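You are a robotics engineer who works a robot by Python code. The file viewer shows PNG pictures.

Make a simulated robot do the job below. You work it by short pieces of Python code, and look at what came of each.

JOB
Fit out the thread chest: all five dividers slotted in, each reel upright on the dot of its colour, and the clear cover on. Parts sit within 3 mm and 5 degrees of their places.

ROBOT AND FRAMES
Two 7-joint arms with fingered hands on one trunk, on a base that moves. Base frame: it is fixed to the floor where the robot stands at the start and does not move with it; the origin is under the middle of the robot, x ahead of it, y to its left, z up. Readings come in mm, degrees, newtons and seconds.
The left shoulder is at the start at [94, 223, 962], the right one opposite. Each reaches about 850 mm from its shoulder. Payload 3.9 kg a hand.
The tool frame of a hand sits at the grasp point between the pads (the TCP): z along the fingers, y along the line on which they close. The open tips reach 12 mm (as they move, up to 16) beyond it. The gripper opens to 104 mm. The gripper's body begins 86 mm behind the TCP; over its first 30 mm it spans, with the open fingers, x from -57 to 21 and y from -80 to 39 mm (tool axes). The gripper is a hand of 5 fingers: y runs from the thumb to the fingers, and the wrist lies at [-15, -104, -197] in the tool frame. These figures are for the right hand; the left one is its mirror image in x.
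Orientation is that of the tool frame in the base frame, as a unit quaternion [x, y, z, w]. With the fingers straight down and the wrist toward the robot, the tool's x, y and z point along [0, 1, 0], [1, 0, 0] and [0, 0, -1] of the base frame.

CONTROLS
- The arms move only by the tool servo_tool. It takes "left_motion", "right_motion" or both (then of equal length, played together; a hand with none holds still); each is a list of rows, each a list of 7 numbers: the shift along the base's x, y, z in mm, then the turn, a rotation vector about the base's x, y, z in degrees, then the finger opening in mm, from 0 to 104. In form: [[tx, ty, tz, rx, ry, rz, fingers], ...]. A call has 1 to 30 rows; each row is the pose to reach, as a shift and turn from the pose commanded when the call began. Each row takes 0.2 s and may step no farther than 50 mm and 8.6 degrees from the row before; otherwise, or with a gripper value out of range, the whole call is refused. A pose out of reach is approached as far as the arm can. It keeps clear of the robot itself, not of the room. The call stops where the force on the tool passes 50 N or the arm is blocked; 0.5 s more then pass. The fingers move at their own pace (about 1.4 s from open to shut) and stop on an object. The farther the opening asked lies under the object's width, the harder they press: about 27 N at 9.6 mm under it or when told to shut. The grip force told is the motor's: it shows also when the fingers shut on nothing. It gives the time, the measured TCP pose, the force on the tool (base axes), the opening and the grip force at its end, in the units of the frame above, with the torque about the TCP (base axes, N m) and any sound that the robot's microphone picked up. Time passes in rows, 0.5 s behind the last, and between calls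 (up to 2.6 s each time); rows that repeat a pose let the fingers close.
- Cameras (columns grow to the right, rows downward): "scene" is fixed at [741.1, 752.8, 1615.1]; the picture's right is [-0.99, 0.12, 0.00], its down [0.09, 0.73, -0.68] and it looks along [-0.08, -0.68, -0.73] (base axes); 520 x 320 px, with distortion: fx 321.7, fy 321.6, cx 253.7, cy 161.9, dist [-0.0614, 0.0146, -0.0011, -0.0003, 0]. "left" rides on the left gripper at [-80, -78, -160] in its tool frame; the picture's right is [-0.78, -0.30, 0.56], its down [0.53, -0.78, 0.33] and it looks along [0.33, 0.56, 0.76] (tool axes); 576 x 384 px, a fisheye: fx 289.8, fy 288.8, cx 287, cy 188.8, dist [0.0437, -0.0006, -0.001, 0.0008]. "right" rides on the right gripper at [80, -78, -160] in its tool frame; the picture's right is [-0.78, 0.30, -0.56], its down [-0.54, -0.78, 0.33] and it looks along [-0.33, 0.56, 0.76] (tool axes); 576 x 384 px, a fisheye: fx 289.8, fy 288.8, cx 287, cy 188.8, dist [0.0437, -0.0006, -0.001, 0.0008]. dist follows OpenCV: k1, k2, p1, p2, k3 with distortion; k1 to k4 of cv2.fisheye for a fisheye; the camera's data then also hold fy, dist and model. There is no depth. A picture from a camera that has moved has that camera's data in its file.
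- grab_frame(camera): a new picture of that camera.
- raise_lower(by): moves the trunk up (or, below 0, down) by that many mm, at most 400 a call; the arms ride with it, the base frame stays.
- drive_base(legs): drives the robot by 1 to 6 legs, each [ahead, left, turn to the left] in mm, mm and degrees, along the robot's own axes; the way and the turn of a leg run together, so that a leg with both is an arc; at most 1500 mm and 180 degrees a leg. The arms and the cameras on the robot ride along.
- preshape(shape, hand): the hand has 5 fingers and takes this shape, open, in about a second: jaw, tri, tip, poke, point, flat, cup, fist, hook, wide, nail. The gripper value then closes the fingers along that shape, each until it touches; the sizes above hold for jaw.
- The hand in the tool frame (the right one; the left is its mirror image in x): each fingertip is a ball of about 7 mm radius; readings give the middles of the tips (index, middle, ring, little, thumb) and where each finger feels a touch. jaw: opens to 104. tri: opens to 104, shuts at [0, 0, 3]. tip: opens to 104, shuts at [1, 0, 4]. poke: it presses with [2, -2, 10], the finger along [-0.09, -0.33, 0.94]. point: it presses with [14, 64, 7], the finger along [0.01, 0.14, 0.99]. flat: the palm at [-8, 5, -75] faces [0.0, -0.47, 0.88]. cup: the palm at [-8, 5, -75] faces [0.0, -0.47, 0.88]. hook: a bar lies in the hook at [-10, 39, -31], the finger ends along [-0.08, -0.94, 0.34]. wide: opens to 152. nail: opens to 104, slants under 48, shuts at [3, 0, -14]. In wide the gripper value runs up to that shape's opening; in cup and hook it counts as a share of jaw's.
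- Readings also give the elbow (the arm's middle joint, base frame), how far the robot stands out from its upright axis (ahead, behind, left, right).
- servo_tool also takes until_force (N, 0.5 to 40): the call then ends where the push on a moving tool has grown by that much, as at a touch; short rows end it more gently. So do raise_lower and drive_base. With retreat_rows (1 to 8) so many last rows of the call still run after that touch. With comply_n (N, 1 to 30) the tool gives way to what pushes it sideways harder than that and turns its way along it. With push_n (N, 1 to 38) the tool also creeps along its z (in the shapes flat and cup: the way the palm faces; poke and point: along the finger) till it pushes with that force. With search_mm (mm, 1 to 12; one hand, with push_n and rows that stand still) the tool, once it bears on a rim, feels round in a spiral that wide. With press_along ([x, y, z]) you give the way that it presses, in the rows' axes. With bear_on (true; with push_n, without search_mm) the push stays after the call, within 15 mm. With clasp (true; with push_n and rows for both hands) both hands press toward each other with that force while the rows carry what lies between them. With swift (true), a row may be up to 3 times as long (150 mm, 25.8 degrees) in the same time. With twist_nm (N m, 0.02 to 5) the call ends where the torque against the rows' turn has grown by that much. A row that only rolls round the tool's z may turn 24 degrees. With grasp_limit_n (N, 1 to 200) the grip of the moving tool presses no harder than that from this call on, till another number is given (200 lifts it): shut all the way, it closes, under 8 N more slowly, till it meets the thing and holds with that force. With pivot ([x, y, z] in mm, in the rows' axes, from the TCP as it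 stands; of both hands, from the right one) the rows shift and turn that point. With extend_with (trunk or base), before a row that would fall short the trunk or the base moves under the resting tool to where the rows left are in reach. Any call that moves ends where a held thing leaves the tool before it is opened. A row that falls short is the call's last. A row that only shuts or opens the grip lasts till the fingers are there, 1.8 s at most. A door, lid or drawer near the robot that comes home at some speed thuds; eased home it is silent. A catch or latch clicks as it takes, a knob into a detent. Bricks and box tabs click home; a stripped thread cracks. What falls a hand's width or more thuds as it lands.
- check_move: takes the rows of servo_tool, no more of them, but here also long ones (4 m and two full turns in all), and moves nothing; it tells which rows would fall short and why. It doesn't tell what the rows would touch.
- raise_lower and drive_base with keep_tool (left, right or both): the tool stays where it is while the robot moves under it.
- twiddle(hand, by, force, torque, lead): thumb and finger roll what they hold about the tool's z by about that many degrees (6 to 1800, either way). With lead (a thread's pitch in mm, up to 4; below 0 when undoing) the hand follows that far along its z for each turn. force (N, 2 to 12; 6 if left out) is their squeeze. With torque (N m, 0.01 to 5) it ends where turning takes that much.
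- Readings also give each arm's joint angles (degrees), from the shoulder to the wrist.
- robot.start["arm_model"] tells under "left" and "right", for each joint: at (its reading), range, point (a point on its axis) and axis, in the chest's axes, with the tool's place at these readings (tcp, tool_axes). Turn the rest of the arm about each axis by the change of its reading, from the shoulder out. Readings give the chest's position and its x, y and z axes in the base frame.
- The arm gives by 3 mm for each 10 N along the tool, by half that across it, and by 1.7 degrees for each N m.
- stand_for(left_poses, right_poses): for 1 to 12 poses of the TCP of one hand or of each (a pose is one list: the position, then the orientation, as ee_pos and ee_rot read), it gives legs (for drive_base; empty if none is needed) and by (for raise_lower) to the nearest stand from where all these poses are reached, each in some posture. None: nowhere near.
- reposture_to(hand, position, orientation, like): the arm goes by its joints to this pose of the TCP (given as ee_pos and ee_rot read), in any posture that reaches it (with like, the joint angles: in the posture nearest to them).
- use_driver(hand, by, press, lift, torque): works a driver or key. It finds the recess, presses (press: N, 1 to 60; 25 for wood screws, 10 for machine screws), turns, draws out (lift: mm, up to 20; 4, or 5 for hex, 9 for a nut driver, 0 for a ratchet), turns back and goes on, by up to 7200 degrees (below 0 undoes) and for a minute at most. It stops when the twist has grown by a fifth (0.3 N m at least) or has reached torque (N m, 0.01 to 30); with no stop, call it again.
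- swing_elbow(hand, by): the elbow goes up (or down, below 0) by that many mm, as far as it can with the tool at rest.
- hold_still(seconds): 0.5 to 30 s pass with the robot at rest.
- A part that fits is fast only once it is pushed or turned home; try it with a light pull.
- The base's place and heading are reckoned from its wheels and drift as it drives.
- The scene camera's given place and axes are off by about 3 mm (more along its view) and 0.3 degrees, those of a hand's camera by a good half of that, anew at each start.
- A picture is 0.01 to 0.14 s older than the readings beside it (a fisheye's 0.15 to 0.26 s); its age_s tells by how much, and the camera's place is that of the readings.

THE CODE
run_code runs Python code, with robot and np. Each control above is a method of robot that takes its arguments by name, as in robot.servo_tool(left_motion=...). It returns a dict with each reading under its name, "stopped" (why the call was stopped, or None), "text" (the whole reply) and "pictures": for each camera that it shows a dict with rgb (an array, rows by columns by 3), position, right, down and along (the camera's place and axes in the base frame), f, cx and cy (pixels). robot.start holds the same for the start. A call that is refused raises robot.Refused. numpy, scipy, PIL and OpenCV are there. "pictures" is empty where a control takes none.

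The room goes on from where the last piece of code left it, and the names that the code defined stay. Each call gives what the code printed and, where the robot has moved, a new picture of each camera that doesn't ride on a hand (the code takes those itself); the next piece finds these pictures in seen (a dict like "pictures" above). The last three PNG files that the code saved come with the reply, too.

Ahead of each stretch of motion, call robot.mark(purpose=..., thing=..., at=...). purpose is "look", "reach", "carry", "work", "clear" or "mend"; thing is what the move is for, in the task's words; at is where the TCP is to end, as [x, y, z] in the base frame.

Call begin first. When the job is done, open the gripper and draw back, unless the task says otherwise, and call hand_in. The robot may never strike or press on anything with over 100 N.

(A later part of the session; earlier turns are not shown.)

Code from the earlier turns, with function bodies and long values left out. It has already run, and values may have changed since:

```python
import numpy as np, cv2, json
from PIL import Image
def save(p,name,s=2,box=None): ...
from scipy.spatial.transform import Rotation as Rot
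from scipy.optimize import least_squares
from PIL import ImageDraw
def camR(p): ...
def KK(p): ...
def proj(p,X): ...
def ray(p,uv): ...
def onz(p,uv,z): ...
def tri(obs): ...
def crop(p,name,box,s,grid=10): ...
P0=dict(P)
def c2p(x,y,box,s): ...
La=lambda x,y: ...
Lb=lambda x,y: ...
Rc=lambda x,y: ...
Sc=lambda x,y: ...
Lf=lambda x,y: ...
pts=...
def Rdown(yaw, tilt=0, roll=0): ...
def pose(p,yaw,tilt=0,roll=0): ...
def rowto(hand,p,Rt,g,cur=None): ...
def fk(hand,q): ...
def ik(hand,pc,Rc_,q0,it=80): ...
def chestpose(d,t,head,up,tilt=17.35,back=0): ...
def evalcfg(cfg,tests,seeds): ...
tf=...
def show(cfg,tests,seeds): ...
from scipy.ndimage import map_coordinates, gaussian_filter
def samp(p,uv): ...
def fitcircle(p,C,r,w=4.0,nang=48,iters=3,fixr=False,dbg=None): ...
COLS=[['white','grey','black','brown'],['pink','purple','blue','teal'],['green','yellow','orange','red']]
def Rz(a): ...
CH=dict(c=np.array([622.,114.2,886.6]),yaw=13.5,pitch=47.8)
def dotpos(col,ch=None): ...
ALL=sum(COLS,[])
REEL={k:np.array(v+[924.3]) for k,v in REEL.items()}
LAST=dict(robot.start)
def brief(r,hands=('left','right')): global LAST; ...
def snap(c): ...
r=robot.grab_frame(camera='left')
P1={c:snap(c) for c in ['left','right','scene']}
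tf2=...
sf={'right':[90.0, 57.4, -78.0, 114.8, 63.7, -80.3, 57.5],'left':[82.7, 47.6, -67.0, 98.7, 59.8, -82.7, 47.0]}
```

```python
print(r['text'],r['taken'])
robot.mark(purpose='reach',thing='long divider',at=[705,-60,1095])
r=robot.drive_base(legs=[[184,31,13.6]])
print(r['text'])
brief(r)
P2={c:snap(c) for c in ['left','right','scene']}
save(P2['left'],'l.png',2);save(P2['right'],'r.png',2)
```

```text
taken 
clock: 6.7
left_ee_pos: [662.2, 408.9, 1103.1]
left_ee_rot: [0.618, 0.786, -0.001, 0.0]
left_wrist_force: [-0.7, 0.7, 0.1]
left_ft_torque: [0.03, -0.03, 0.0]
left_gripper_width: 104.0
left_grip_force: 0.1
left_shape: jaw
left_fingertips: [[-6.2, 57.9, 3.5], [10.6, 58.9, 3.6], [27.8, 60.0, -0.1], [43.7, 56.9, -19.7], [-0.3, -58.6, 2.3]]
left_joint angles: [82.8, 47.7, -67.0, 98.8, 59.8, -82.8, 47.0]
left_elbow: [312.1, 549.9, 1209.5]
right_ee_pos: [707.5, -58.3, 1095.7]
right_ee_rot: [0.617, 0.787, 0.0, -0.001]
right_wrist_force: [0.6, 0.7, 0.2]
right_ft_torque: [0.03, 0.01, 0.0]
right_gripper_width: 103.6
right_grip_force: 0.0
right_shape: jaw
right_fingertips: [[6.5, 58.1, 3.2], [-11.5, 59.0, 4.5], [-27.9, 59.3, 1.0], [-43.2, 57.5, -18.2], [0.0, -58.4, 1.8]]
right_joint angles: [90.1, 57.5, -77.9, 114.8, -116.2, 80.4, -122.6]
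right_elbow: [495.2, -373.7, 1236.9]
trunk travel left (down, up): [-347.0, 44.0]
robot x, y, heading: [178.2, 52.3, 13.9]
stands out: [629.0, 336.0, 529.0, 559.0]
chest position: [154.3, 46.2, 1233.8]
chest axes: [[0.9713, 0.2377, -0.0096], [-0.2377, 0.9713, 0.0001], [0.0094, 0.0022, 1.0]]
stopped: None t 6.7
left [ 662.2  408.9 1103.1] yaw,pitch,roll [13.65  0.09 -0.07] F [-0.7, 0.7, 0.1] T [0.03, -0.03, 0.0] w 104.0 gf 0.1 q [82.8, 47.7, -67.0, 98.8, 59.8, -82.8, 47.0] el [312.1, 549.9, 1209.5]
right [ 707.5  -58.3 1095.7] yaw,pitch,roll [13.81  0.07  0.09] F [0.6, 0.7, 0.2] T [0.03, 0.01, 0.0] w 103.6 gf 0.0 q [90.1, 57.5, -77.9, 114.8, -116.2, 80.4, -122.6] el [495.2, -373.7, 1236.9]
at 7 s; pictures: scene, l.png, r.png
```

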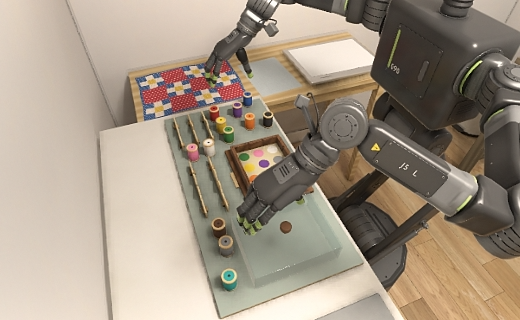

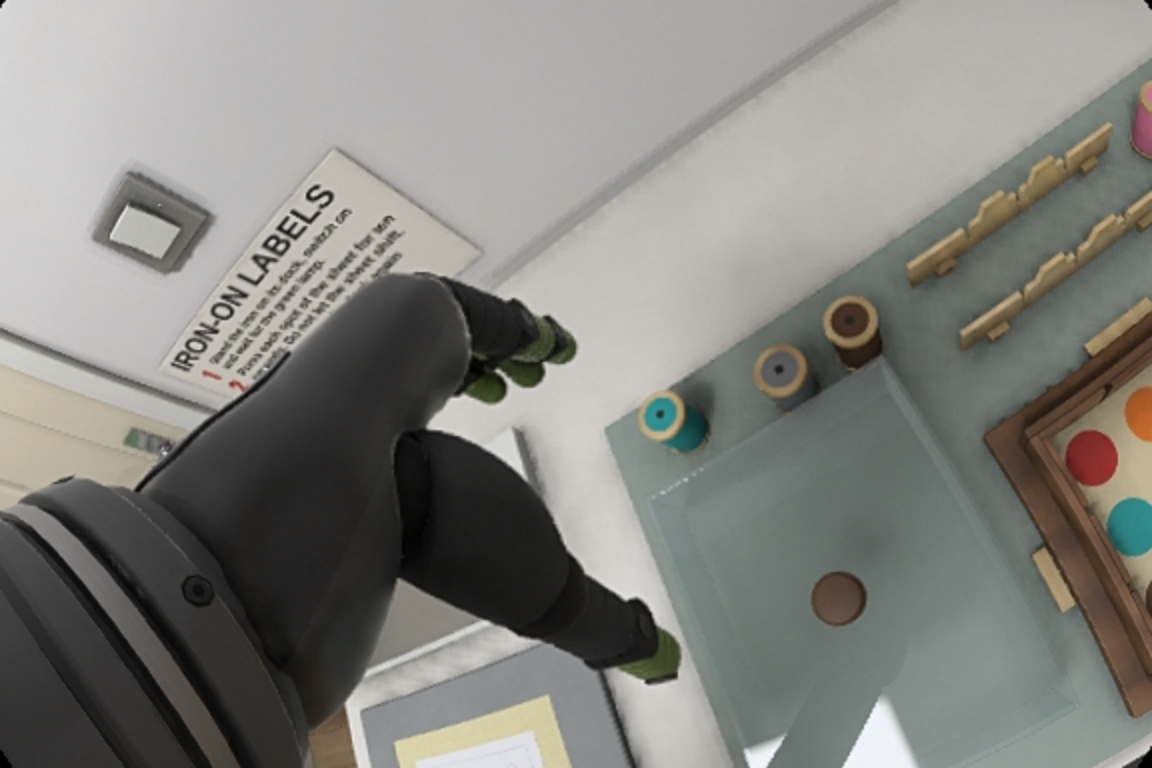

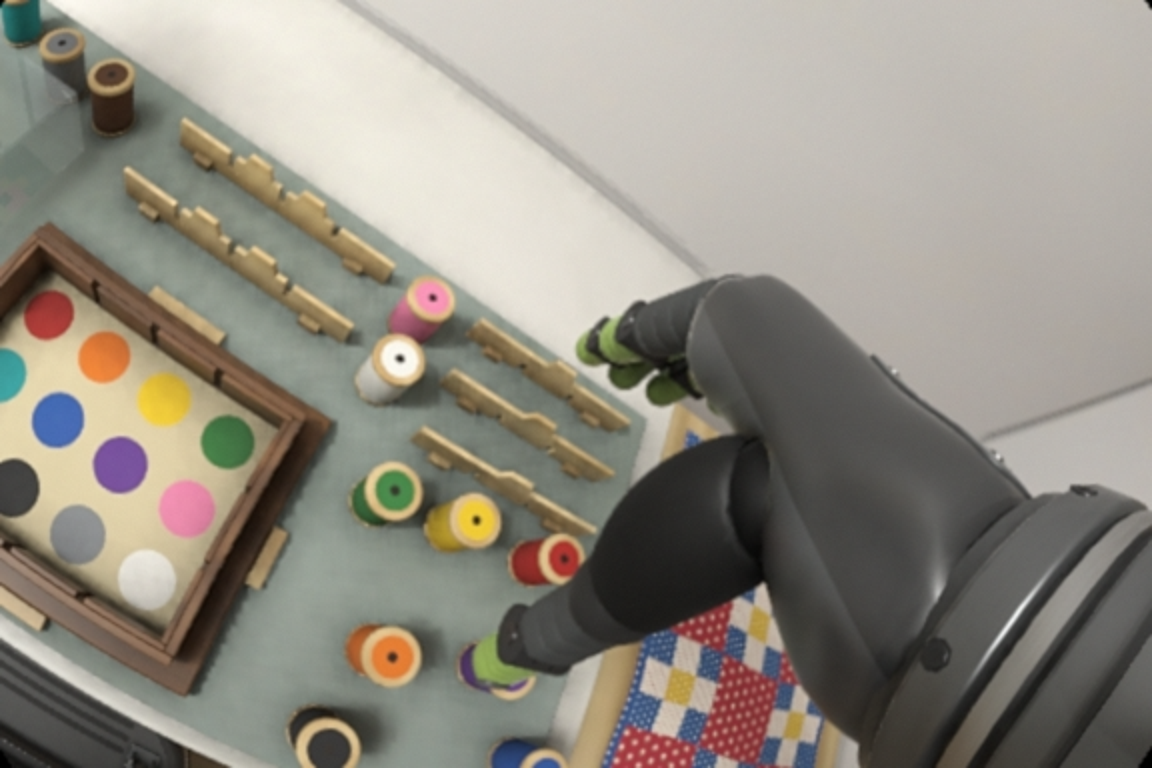

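```python
VIEWS=[]   # dict(p, cam, stand, obs=[(name,uv,w)])
def movecam(p,dt,dr,frame='cam'):
    q={k:v for k,v in p.items()}
    Rc_=camR(p)
    Rn=cv2.Rodrigues(np.radians(np.array(dr,float)))[0].T@Rc_
    q['position']=np.array(p['position'])+Rc_.T@np.array(dt)
    q['right'],q['down'],q['along']=Rn
    return q
def ortho(p):
    U,s,Vt=np.linalg.svd(camR(p)); p['right'],p['down'],p['along']=U@Vt; return p
def shiftcam(p,T):
    q=dict(p); Rm=Rz(T[2]); c0=np.array([650,100,0.])
    q['position']=Rm@(np.array(p['position'])-c0)+c0+np.array([T[0],T[1],0])
    for k in('right','down','along'): q[k]=Rm@np.array(p[k])
    return q
def detect(p,dots=ALL,reels=ALL,w=6,seed=None,verbose=False):
    obs=[]
    for col in dots:
        f=fitcircle(p,dotpos(col),16.6,w=w,iters=4)
        if f and f['n']>0.45 and abs(f['r']-16.6)<0.6: obs.append(('d_'+col,f['uv'],f['n']))
    for col in reels:
        C0=REEL[col]
        f=fitcircle(p,C0,12.,w=3.5,iters=4)
        if f and f['n']>0.7 and abs(f['r']-12.05)<0.7: obs.append(('r_'+col,f['uv'],f['n']))
    return obs
def addview(p,cam,stand,guess=None,**kw):
    ortho(p); samp(p,np.zeros((1,2)))
    v=dict(p=p,cam=cam,stand=stand,obs=detect(guess or p,**kw)); VIEWS.append(v)
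    print(cam,stand,len(v['obs']),[o[0] for o in v['obs']]); return v
MOUNT={'left':np.zeros(6),'right':np.zeros(6),'scene':np.zeros(6)}; T0=np.zeros(3)
def calib(p,cam,stand=1,noise=None,M=None,T=None):
    m=(M or MOUNT)[cam]; q=movecam(p,m[:3],m[3:])
    if noise is not None: q=movecam(q,noise[:3],noise[3:])
    if stand==0: q=shiftcam(q,T0 if T is None else T)
    return q
def bundle(sig_t=0.6,sig_r=0.08,verbose=True):
    global T0
    names=sorted({o[0][2:] for v in VIEWS for o in v['obs'] if o[0][0]=='r'})
    x0=np.r_[CH['c'],CH['yaw'],CH['pitch'],REEL[names[0]][2],MOUNT['left'],MOUNT['right'],MOUNT['scene'],T0,np.array([REEL0[n][:2] for n in names]).ravel(),np.zeros(6*len(VIEWS))]
    x0[5]=REEL0[names[0]][2]
    k=27+2*len(names)
    def unpack(x):
        ch=dict(c=x[:3],yaw=x[3],pitch=x[4]); M={'left':x[6:12],'right':x[12:18],'scene':x[18:24]}
        return ch,M,x[24:27],{n:np.r_[x[27+2*i:29+2*i],x[5]] for i,n in enumerate(names)},x[k:].reshape(-1,6)
    def res(x,parts=False):
        ch,M,T,re,N=unpack(x); out=[]
        LM={'d_'+c:dotpos(c,ch) for c in ALL}; LM.update({'r_'+n:re[n] for n in re})
        for v,n in zip(VIEWS,N):
            q=calib(v['p'],v['cam'],v['stand'],n,M,T)
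            e=(proj(q,[LM[o[0]] for o in v['obs']])-np.array([o[1] for o in v['obs']]))*np.array([o[2] for o in v['obs']])[:,None]
            out.append(e.ravel()/0.12)
        if parts: return out
        for v,n in zip(VIEWS,N):
            s=0.05 if v['cam']=='scene' else 1
            out.append(np.r_[n[:3]/(sig_t*s),n[3:]/(sig_r*s)])
        for c,s in(('left',.6),('right',.6),('scene',1)): out.append(np.r_[M[c][:3]/(3*s),M[c][3:]/(0.3*s)])
        out.append(T/np.array([10,10,1]))
        return np.concatenate(out)
    so=least_squares(res,x0,loss='soft_l1',f_scale=2.5,x_scale='jac')
    ch,M,T,re,N=unpack(so.x); CH.update(ch); MOUNT.update(M); T0=T; REEL0.update(re)
    for v,n,e in zip(VIEWS,N,res(so.x,True)):
        v['noise']=n; v['q']=calib(v['p'],v['cam'],v['stand'],n)
        if verbose: print(v['cam'],v['stand'],n.round(2),'rms px',(np.sqrt((e**2).mean())*.12).round(2))
    sd=np.sqrt(np.diag(np.linalg.inv(so.jac.T@so.jac)))
    print(CH,'ztop',so.x[5].round(2),'sd',sd[:6].round(2)); print(MOUNT,T0)
REEL0={k:v.copy() for k,v in REEL.items()}
for PP,st_ in((P0,0),(P1,0),(P2,1)):
    for c in['left','right','scene']:
        if c=='scene' and st_==1: continue
        addview(PP[c],c,st_)
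bundle()
REEL.update({k:v.copy() for k,v in REEL0.items()})
print(REEL)
```

```text
left 0 18 ['d_white', 'd_grey', 'd_black', 'd_pink', 'd_purple', 'd_blue', 'd_teal', 'd_green', 'd_yellow', 'd_orange', 'd_red', 'r_white', 'r_pink', 'r_purple', 'r_green', 'r_yellow', 'r_orange', 'r_red']
right 0 18 ['d_grey', 'd_black', 'd_pink', 'd_purple', 'd_blue', 'd_teal', 'd_green', 'd_yellow', 'd_orange', 'd_red', 'r_black', 'r_pink', 'r_purple', 'r_blue', 'r_green', 'r_yellow', 'r_orange', 'r_red']
scene 0 17 ['d_white', 'd_grey', 'd_black', 'd_pink', 'd_purple', 'd_blue', 'd_teal', 'd_green', 'd_yellow', 'd_orange', 'r_grey', 'r_black', 'r_brown', 'r_purple', 'r_teal', 'r_green', 'r_red']
left 0 17 ['d_white', 'd_grey', 'd_black', 'd_pink', 'd_purple', 'd_blue', 'd_teal', 'd_green', 'd_yellow', 'd_orange', 'd_red', 'r_pink', 'r_purple', 'r_green', 'r_yellow', 'r_orange', 'r_red']
right 0 14 ['d_grey', 'd_black', 'd_pink', 'd_purple', 'd_blue', 'd_teal', 'd_green', 'd_yellow', 'd_orange', 'd_red', 'r_purple', 'r_green', 'r_orange', 'r_red']
scene 0 16 ['d_grey', 'd_black', 'd_pink', 'd_purple', 'd_blue', 'd_teal', 'd_green', 'd_yellow', 'd_orange', 'r_grey', 'r_black', 'r_brown', 'r_purple', 'r_teal', 'r_green', 'r_red']
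left 1 4 ['d_red', 'r_grey', 'r_brown', 'r_teal']
right 1 17 ['d_white', 'd_grey', 'd_black', 'd_pink', 'd_purple', 'd_blue', 'd_teal', 'd_green', 'd_yellow', 'd_orange', 'd_red', 'r_grey', 'r_brown', 'r_green', 'r_yellow', 'r_orange', 'r_red']
left 0 [-0.83  0.32  0.22 -0.   -0.04  0.02] rms px 0.03
right 0 [ 0.61  0.83 -0.41 -0.06  0.02 -0.03] rms px 0.02
scene 0 [ 0.  0.  0. -0.  0.  0.] rms px 0.04
left 0 [ 0.04 -0.37 -0.35  0.02  0.02 -0.04] rms px 0.03
right 0 [ 0.09 -0.65 -0.09  0.08 -0.02  0.02] rms px 0.02
scene 0 [-0. -0.  0.  0. -0. -0.] rms px 0.04
left 1 [ 0.59  0.18  0.11 -0.02  0.06  0.01] rms px 0.03
right 1 [-0.6  -0.11  0.64 -0.   -0.01  0.01] rms px 0.04
{'c': array([620.6 , 114.53, 886.08]), 'yaw': np.float64(13.499812841942132), 'pitch': np.float64(47.875906664748214)} ztop 923.9 sd [1.45 1.46 1.97 0.13 0.17 1.88]
{'left': array([-1.26,  1.34, -0.1 , -0.01,  0.16, -0.06]), 'right': array([ 0.83,  0.18,  0.99,  0.08, -0.04,  0.01]), 'scene': array([-0.32, -1.15,  0.93, -0.08,  0.21,  0.07])} [-0.19 -0.19  0.15]
{'pink': array([841.69,  30.93, 923.9 ]), 'white': array([791.16,  15.68, 923.9 ]), 'green': array([725.25, -37.49, 923.9 ]), 'yellow': array([747.01, -88.22, 923.9 ]), 'red': array([ 767.64, -152.58,  923.9 ]), 'orange': array([648.83, -96.68, 923.9 ]), 'purple': array([ 685.46, -164.28,  923.9 ]), 'blue': array([ 642.07, -223.55,  923.9 ]), 'black': array([585.36, -99.33, 923.9 ]), 'brown': array([774.13, 312.16, 923.9 ]), 'grey': array([759.09, 364.69, 923.9 ]), 'teal': array([757.5 , 450.78, 923.9 ])}
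at 7 s; pictures: none, as the robot has not moved
```

```python
crop(P2['right'],'a.png',(50,50,210,180),9)
crop(P2['right'],'b.png',(195,150,325,275),10)
crop(P2['left'],'c.png',(445,50,576,185),10)
```

```text
at 7 s; pictures: a.png, b.png, c.png
```

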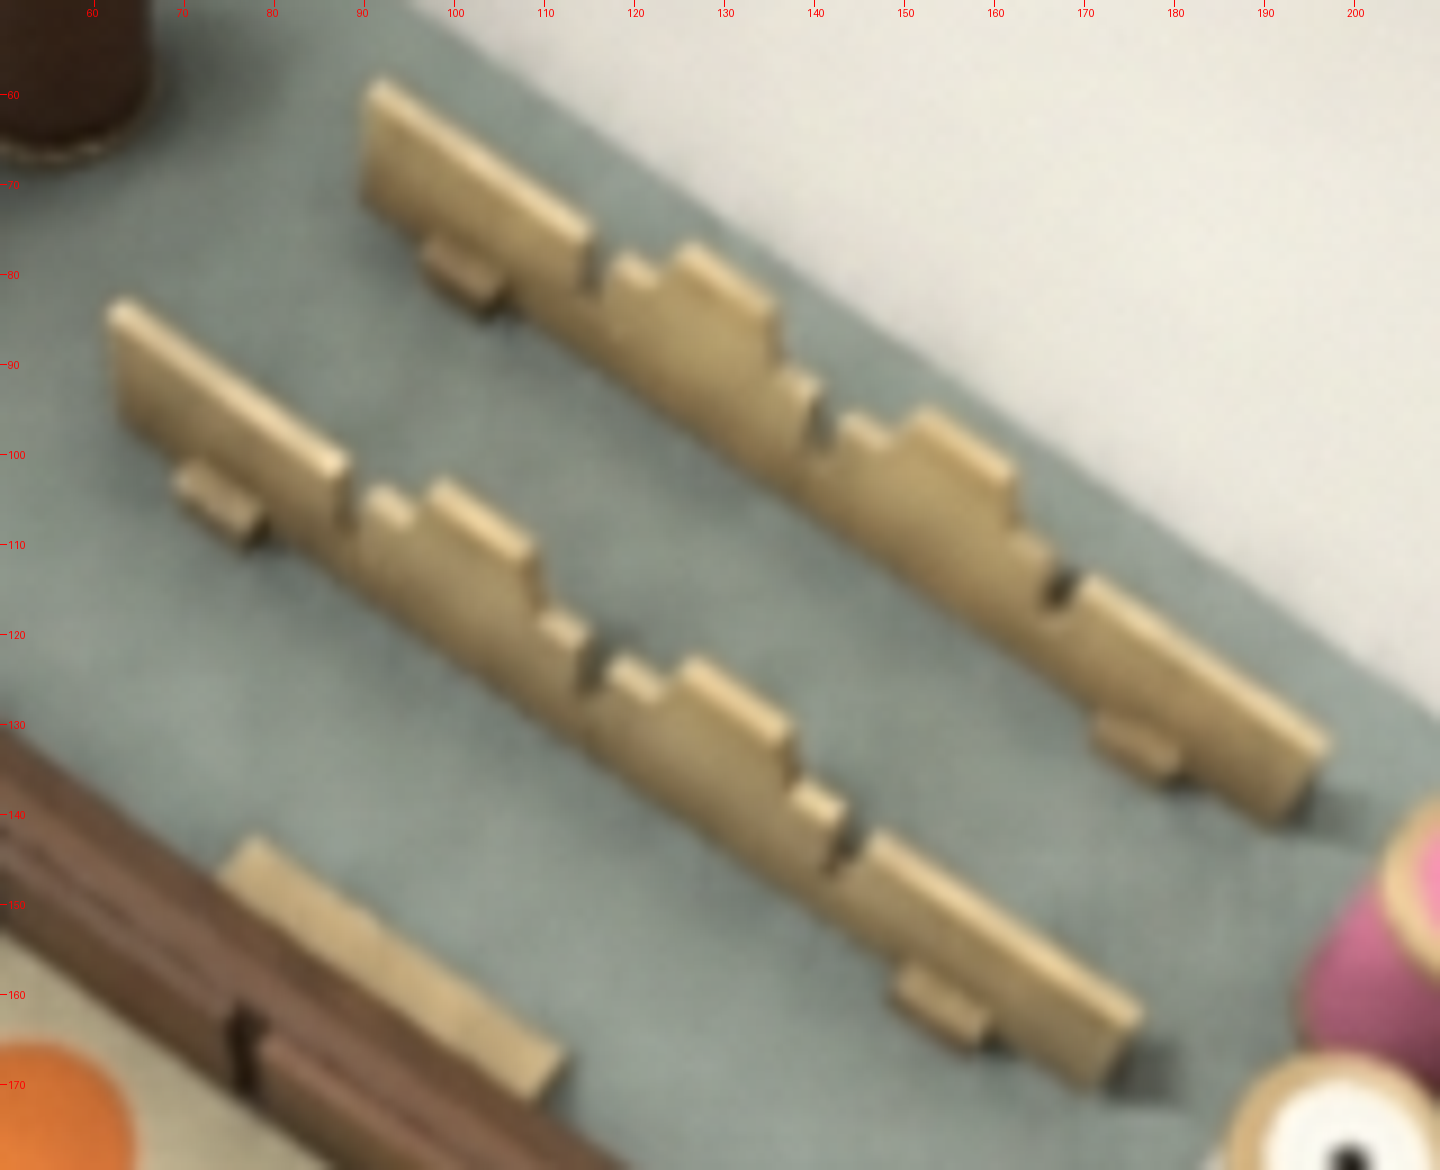

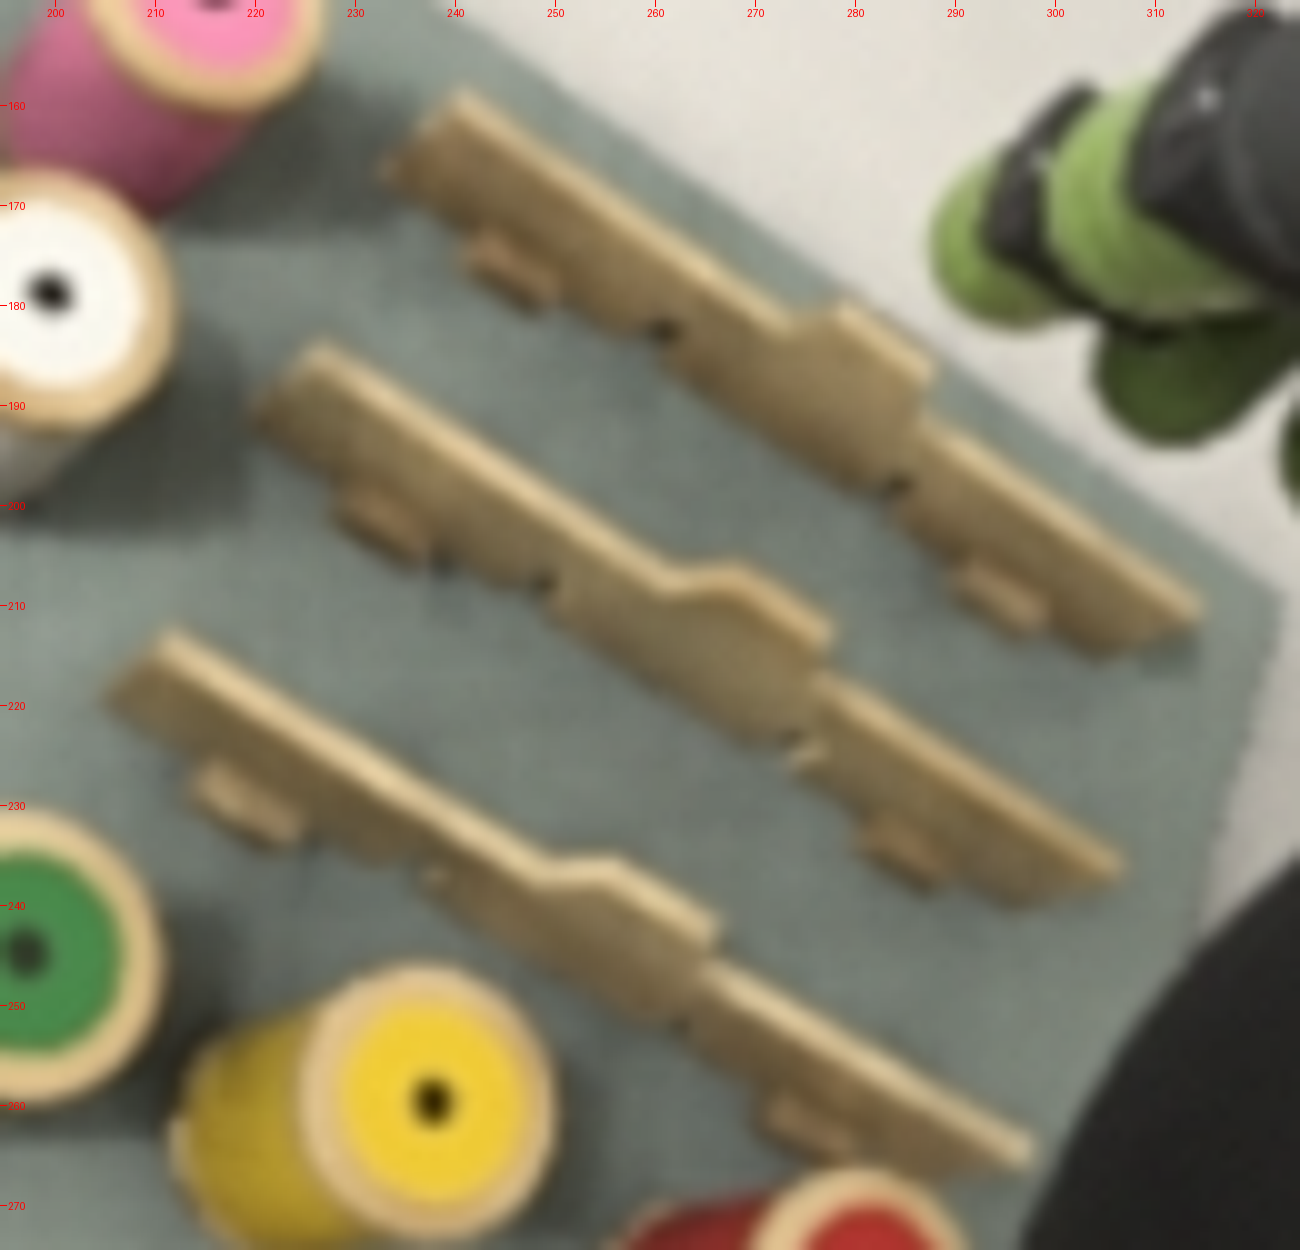

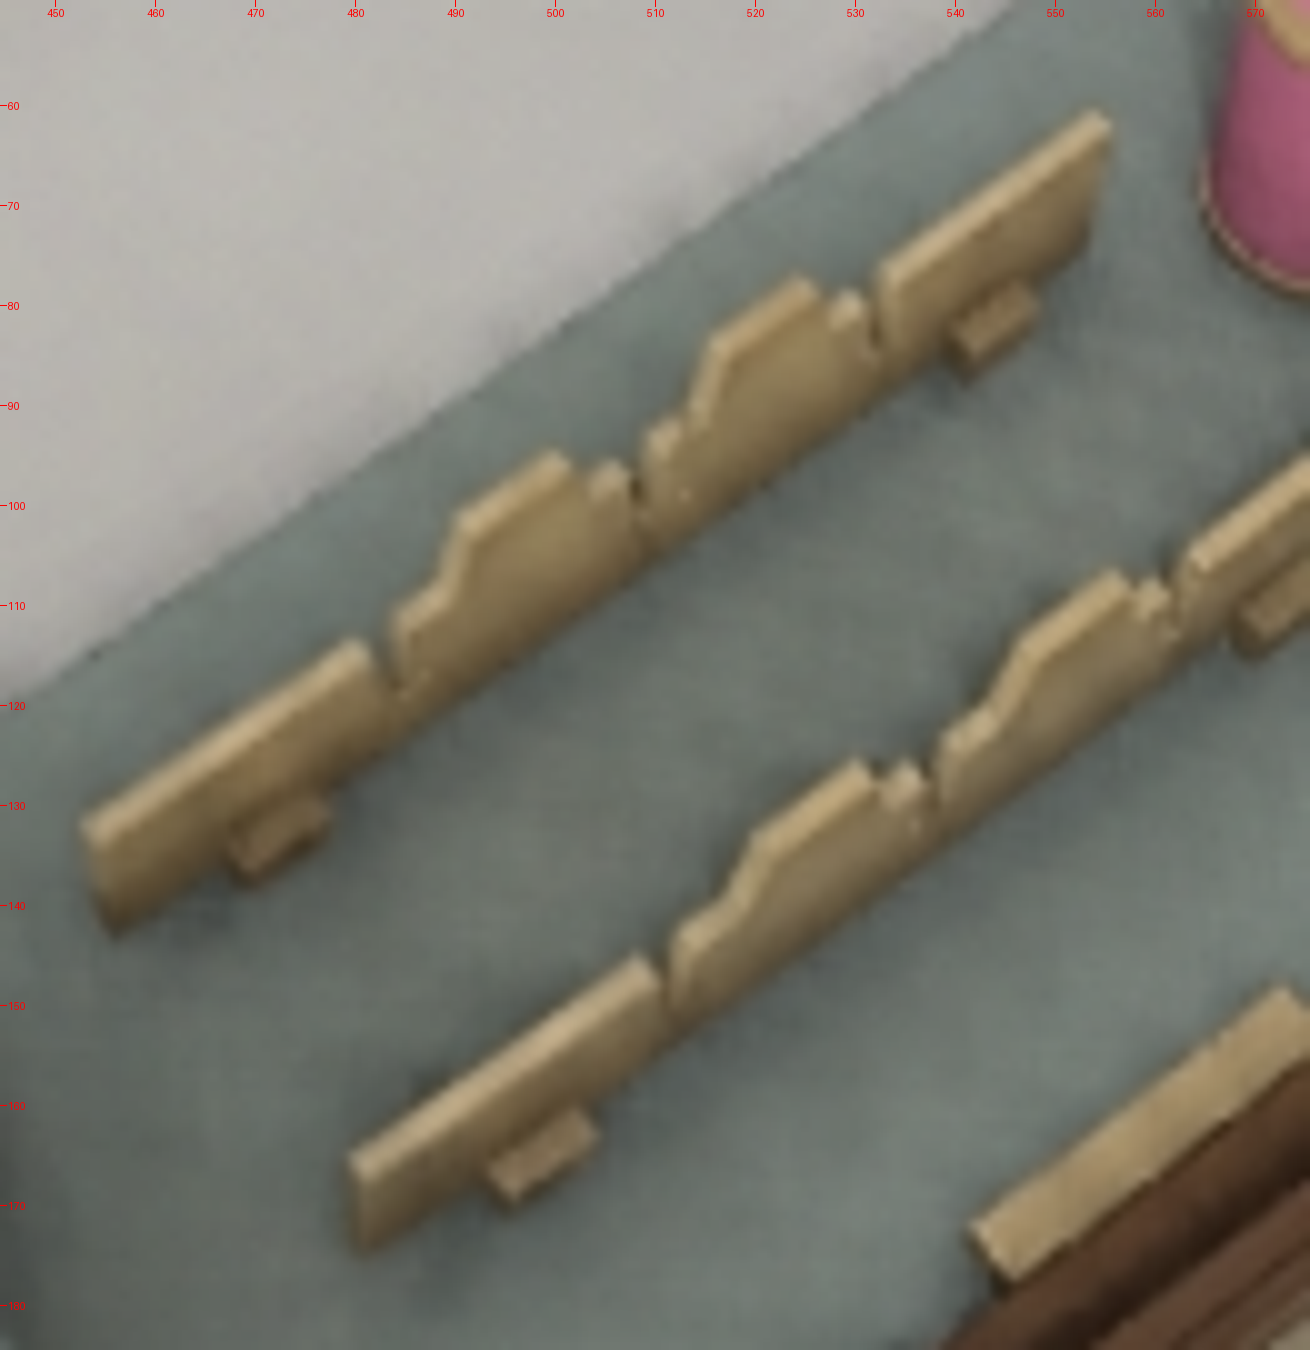

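```python
def W2C(X): return (np.array(X,float)-CH['c'])@Rz(CH['yaw'])
def C2W(X): return np.array(X,float)@Rz(CH['yaw']).T+CH['c']
QL0,QR0,QS0,QL1,QR1,QS1,QL2,QR2=[v['q'] for v in VIEWS]
Ra=lambda x,y:c2p(x,y,(50,50),9); Rb=lambda x,y:c2p(x,y,(195,150),10); Lc=lambda x,y:c2p(x,y,(445,50),10)
pp={'L1 left':[(QR2,Ra(117,308)),(QL2,Lc(358,1163)),(QL0,La(187,980))],
'L1 right':[(QR2,Ra(1135,1017)),(QL0,La(697,466)),(QR0,Rc(726,97))],
'L2 left':[(QR2,Ra(377,87)),(QL2,Lc(91,828)),(QL0,La(77,861))],
'L2 right':[(QR2,Ra(1322,745)),(QL2,Lc(1101,119)),(QL0,La(548,385))],
'L2 tabR r':[(QR2,Ra(1008,472)),(QL2,Lc(806,285))],
'L2 tabR l':[(QR2,Ra(922,415)),(QL2,Lc(718,345))],
'S1 left':[(QR2,Rb(166,640)),(QL0,La(972,335)),(QR0,Rc(882,242))],
'S1 right':[(QR2,Rb(1026,1152)),(QL0,La(1262,31)),(QR0,Rc(1260,432))],
'S2 left':[(QR2,Rb(315,352)),(QL0,La(834,265)),(QR0,Rc(931,162))],
'S2 right':[(QR2,Rb(1117,868)),(QR0,Rc(1285,347))],
'S3 left':[(QR2,Rb(458,98)),(QL0,La(706,210)),(QR0,Rc(975,98))],
'S3 right':[(QR2,Rb(1198,612)),(QR0,Rc(1305,272))]}
for k,o in pp.items():
    X,e=tri(o); print(k,X.round(1),W2C(X).round(1),np.array(e).ravel())
def rect(q,O,e1,e2,a,b,s=6,tick=10):
    # plane patch in chest coords: O + x*e1 + y*e2
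    xs=np.arange(a[0],a[1],1/s); ys=np.arange(b[1],b[0],-1/s)
    G=np.array(O,float)+xs[None,:,None]*np.array(e1,float)+ys[:,None,None]*np.array(e2,float)
    uv=proj(q,C2W(G.reshape(-1,3)))
    im=Image.fromarray(np.clip(samp(q,uv),0,255).reshape(len(ys),len(xs),3).astype(np.uint8)); d=ImageDraw.Draw(im)
    for x in range(int(np.ceil(a[0]/tick))*tick,int(a[1]),tick):
        X=(x-a[0])*s; d.line([X,0,X,6],fill=(255,0,0)); d.text((X-8,7),str(x),fill=(255,0,0))
        for y in range(int(np.ceil(b[0]/tick))*tick,int(b[1]),tick):
            Y=(b[1]-y)*s; d.ellipse([X-1,Y-1,X+1,Y+1],fill=(255,0,0))
    for y in range(int(np.ceil(b[0]/tick))*tick,int(b[1]),tick):
        Y=(b[1]-y)*s; d.text((2,Y-5),str(y),fill=(255,0,0))
    return im
def stack(ims,name,horiz=False):
    if horiz:
        o=Image.new('RGB',(sum(i.width+4 for i in ims),max(i.height for i in ims))); x=0
        for i in ims: o.paste(i,(x,0)); x+=i.width+4
    else:
        o=Image.new('RGB',(max(i.width for i in ims),sum(i.height+4 for i in ims))); y=0
        for i in ims: o.paste(i,(0,y)); y+=i.height+4
    o.save(name)
stack([rect(q,[0,0,25],[0,1,0],[1,0,0],(-125,125),(-100,100),5) for q in (QL0,)],'a.png')
stack([rect(q,[0,0,25],[0,1,0],[1,0,0],(-125,125),(-100,100),5) for q in (QR2,)],'b.png')
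```

```text
L1 left [748.3 246.7 901.8] [155.1  98.7  15.7] [ 0.3 -0.1  0.2  0.3 -0.2  0. ]
L1 right [794.   55.3 901.5] [154.7 -98.1  15.4] [-0.2  0.2 -0.2 -0.1  0.1  0. ]
L2 left [806.7 260.7 901.9] [215.1  98.7  15.8] [ 0.2  0.1  0.2  0.4 -0.3 -0.1]
L2 right [851.5  69.5 902.8] [214.  -97.7  16.7] [-0.   0.2 -0.   0.5 -0.2 -0.4]
L2 tabR r [836.8 133.6 914.6] [214.6 -32.   28.5] [-0.  0. -0. -0.]
L2 tabR l [833.3 150.1 913.7] [215.1 -15.1  27.6] [ 0.1 -0.1  0.1  0.2]
S1 left [778.  -27.  901.2] [ 120.  -174.3   15.1] [-0.   0.2 -0.1  0.   0.1 -0. ]
S1 right [ 813.  -172.8  900.2] [ 120.  -324.3   14.1] [-0.1  0.2 -0.1  0.1  0.2 -0.1]
S2 left [825.  -15.5 903.1] [ 168.4 -174.1   17. ] [ 0.3  0.5 -0.2  0.3  0.  -0.2]
S2 right [ 863.  -161.5  898.8] [ 171.2 -325.    12.7] [-0.2  0.   0.1 -0. ]
S3 left [875.2  -4.3 900.7] [ 219.8 -175.    14.7] [ 0.   0.6 -0.2  0.5  0.4 -0.5]
S3 right [ 911.4 -149.5  898.8] [ 221.1 -324.6   12.7] [-0.4  0.   0.4 -0.1]
at 7 s; pictures: a.png, b.png
```

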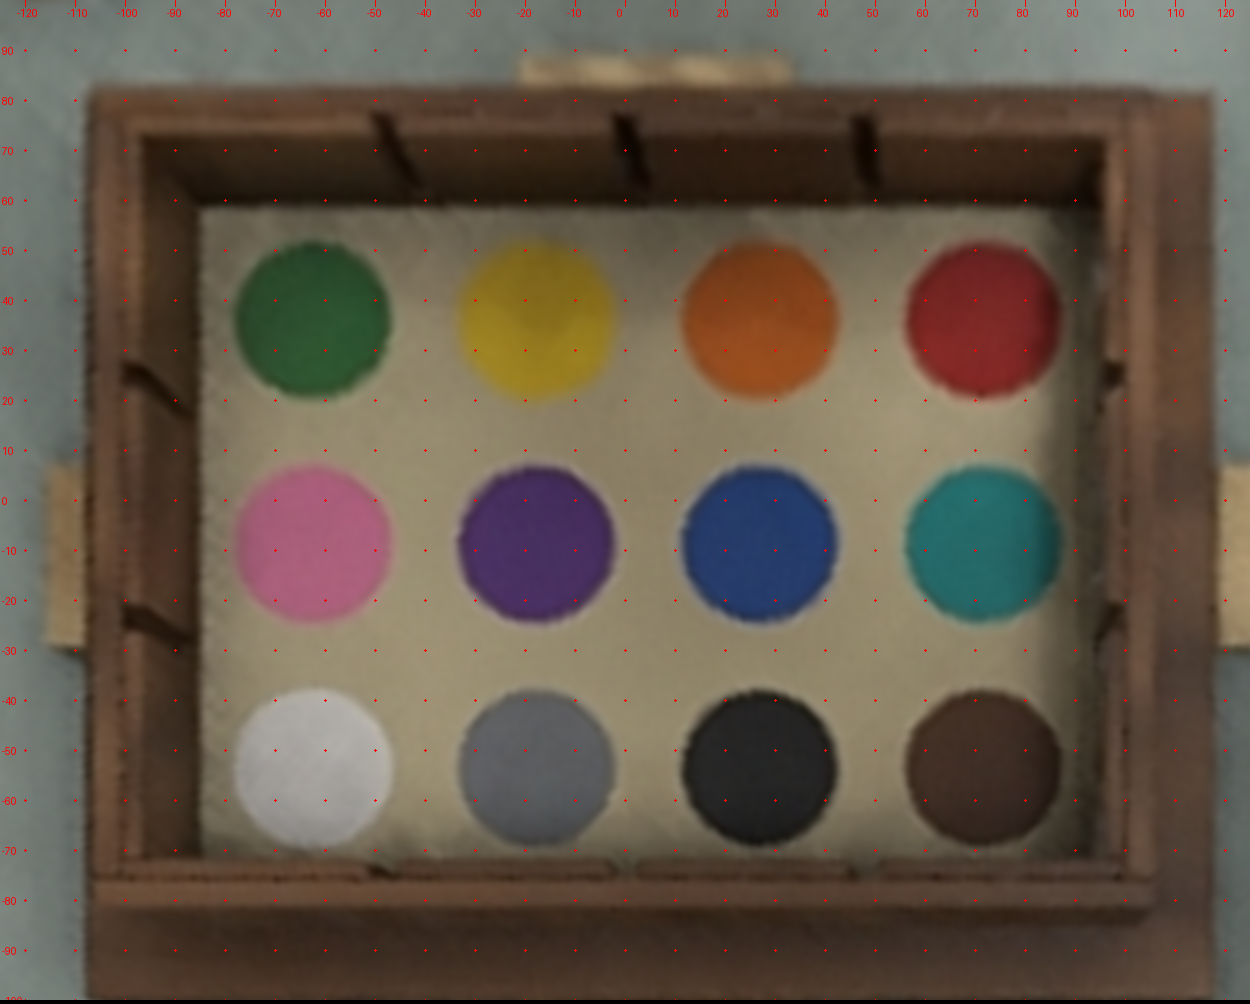

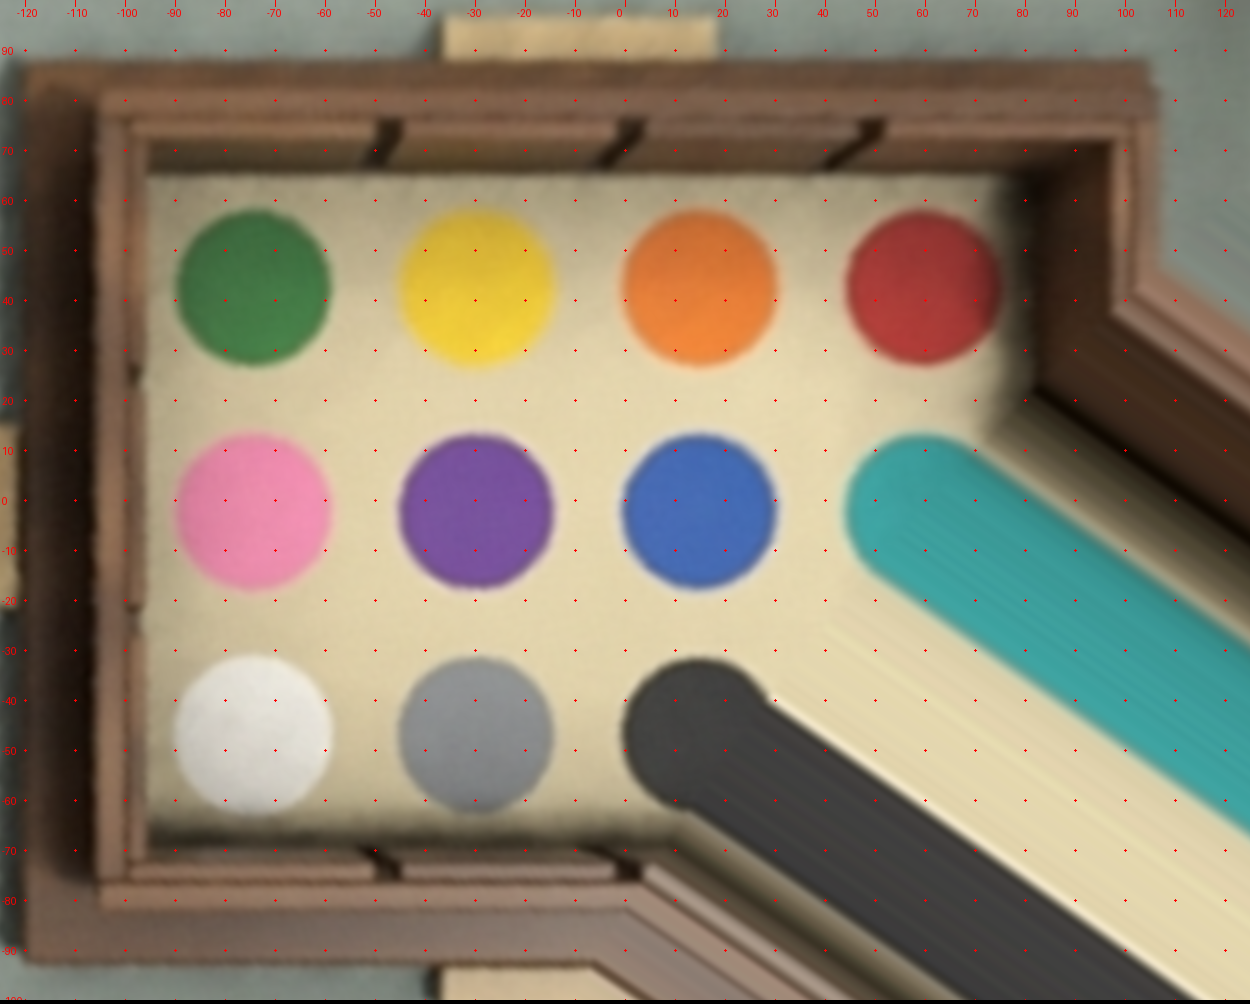

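```python
stack([rect(q,[u,0,0],[0,1,0],[0,0,1],(-110,110),(-20,38),6) for q,u in ((QL0,153),(QR2,153),(QL2,213),(QR2,213))],'a.png')
stack([rect(q,[u,-250,0],[0,1,0],[0,0,1],(-90,90),(-20,38),7) for q,u in ((QR0,168),(QR2,168),(QL0,168))],'b.png')
stack([rect(q,[0,0,15.5],[0,1,0],[1,0,0],(-110,110),(140,230),6) for q in (QL0,QR2)],'c.png')
```

```text
at 7 s; pictures: a.png, b.png, c.png
```

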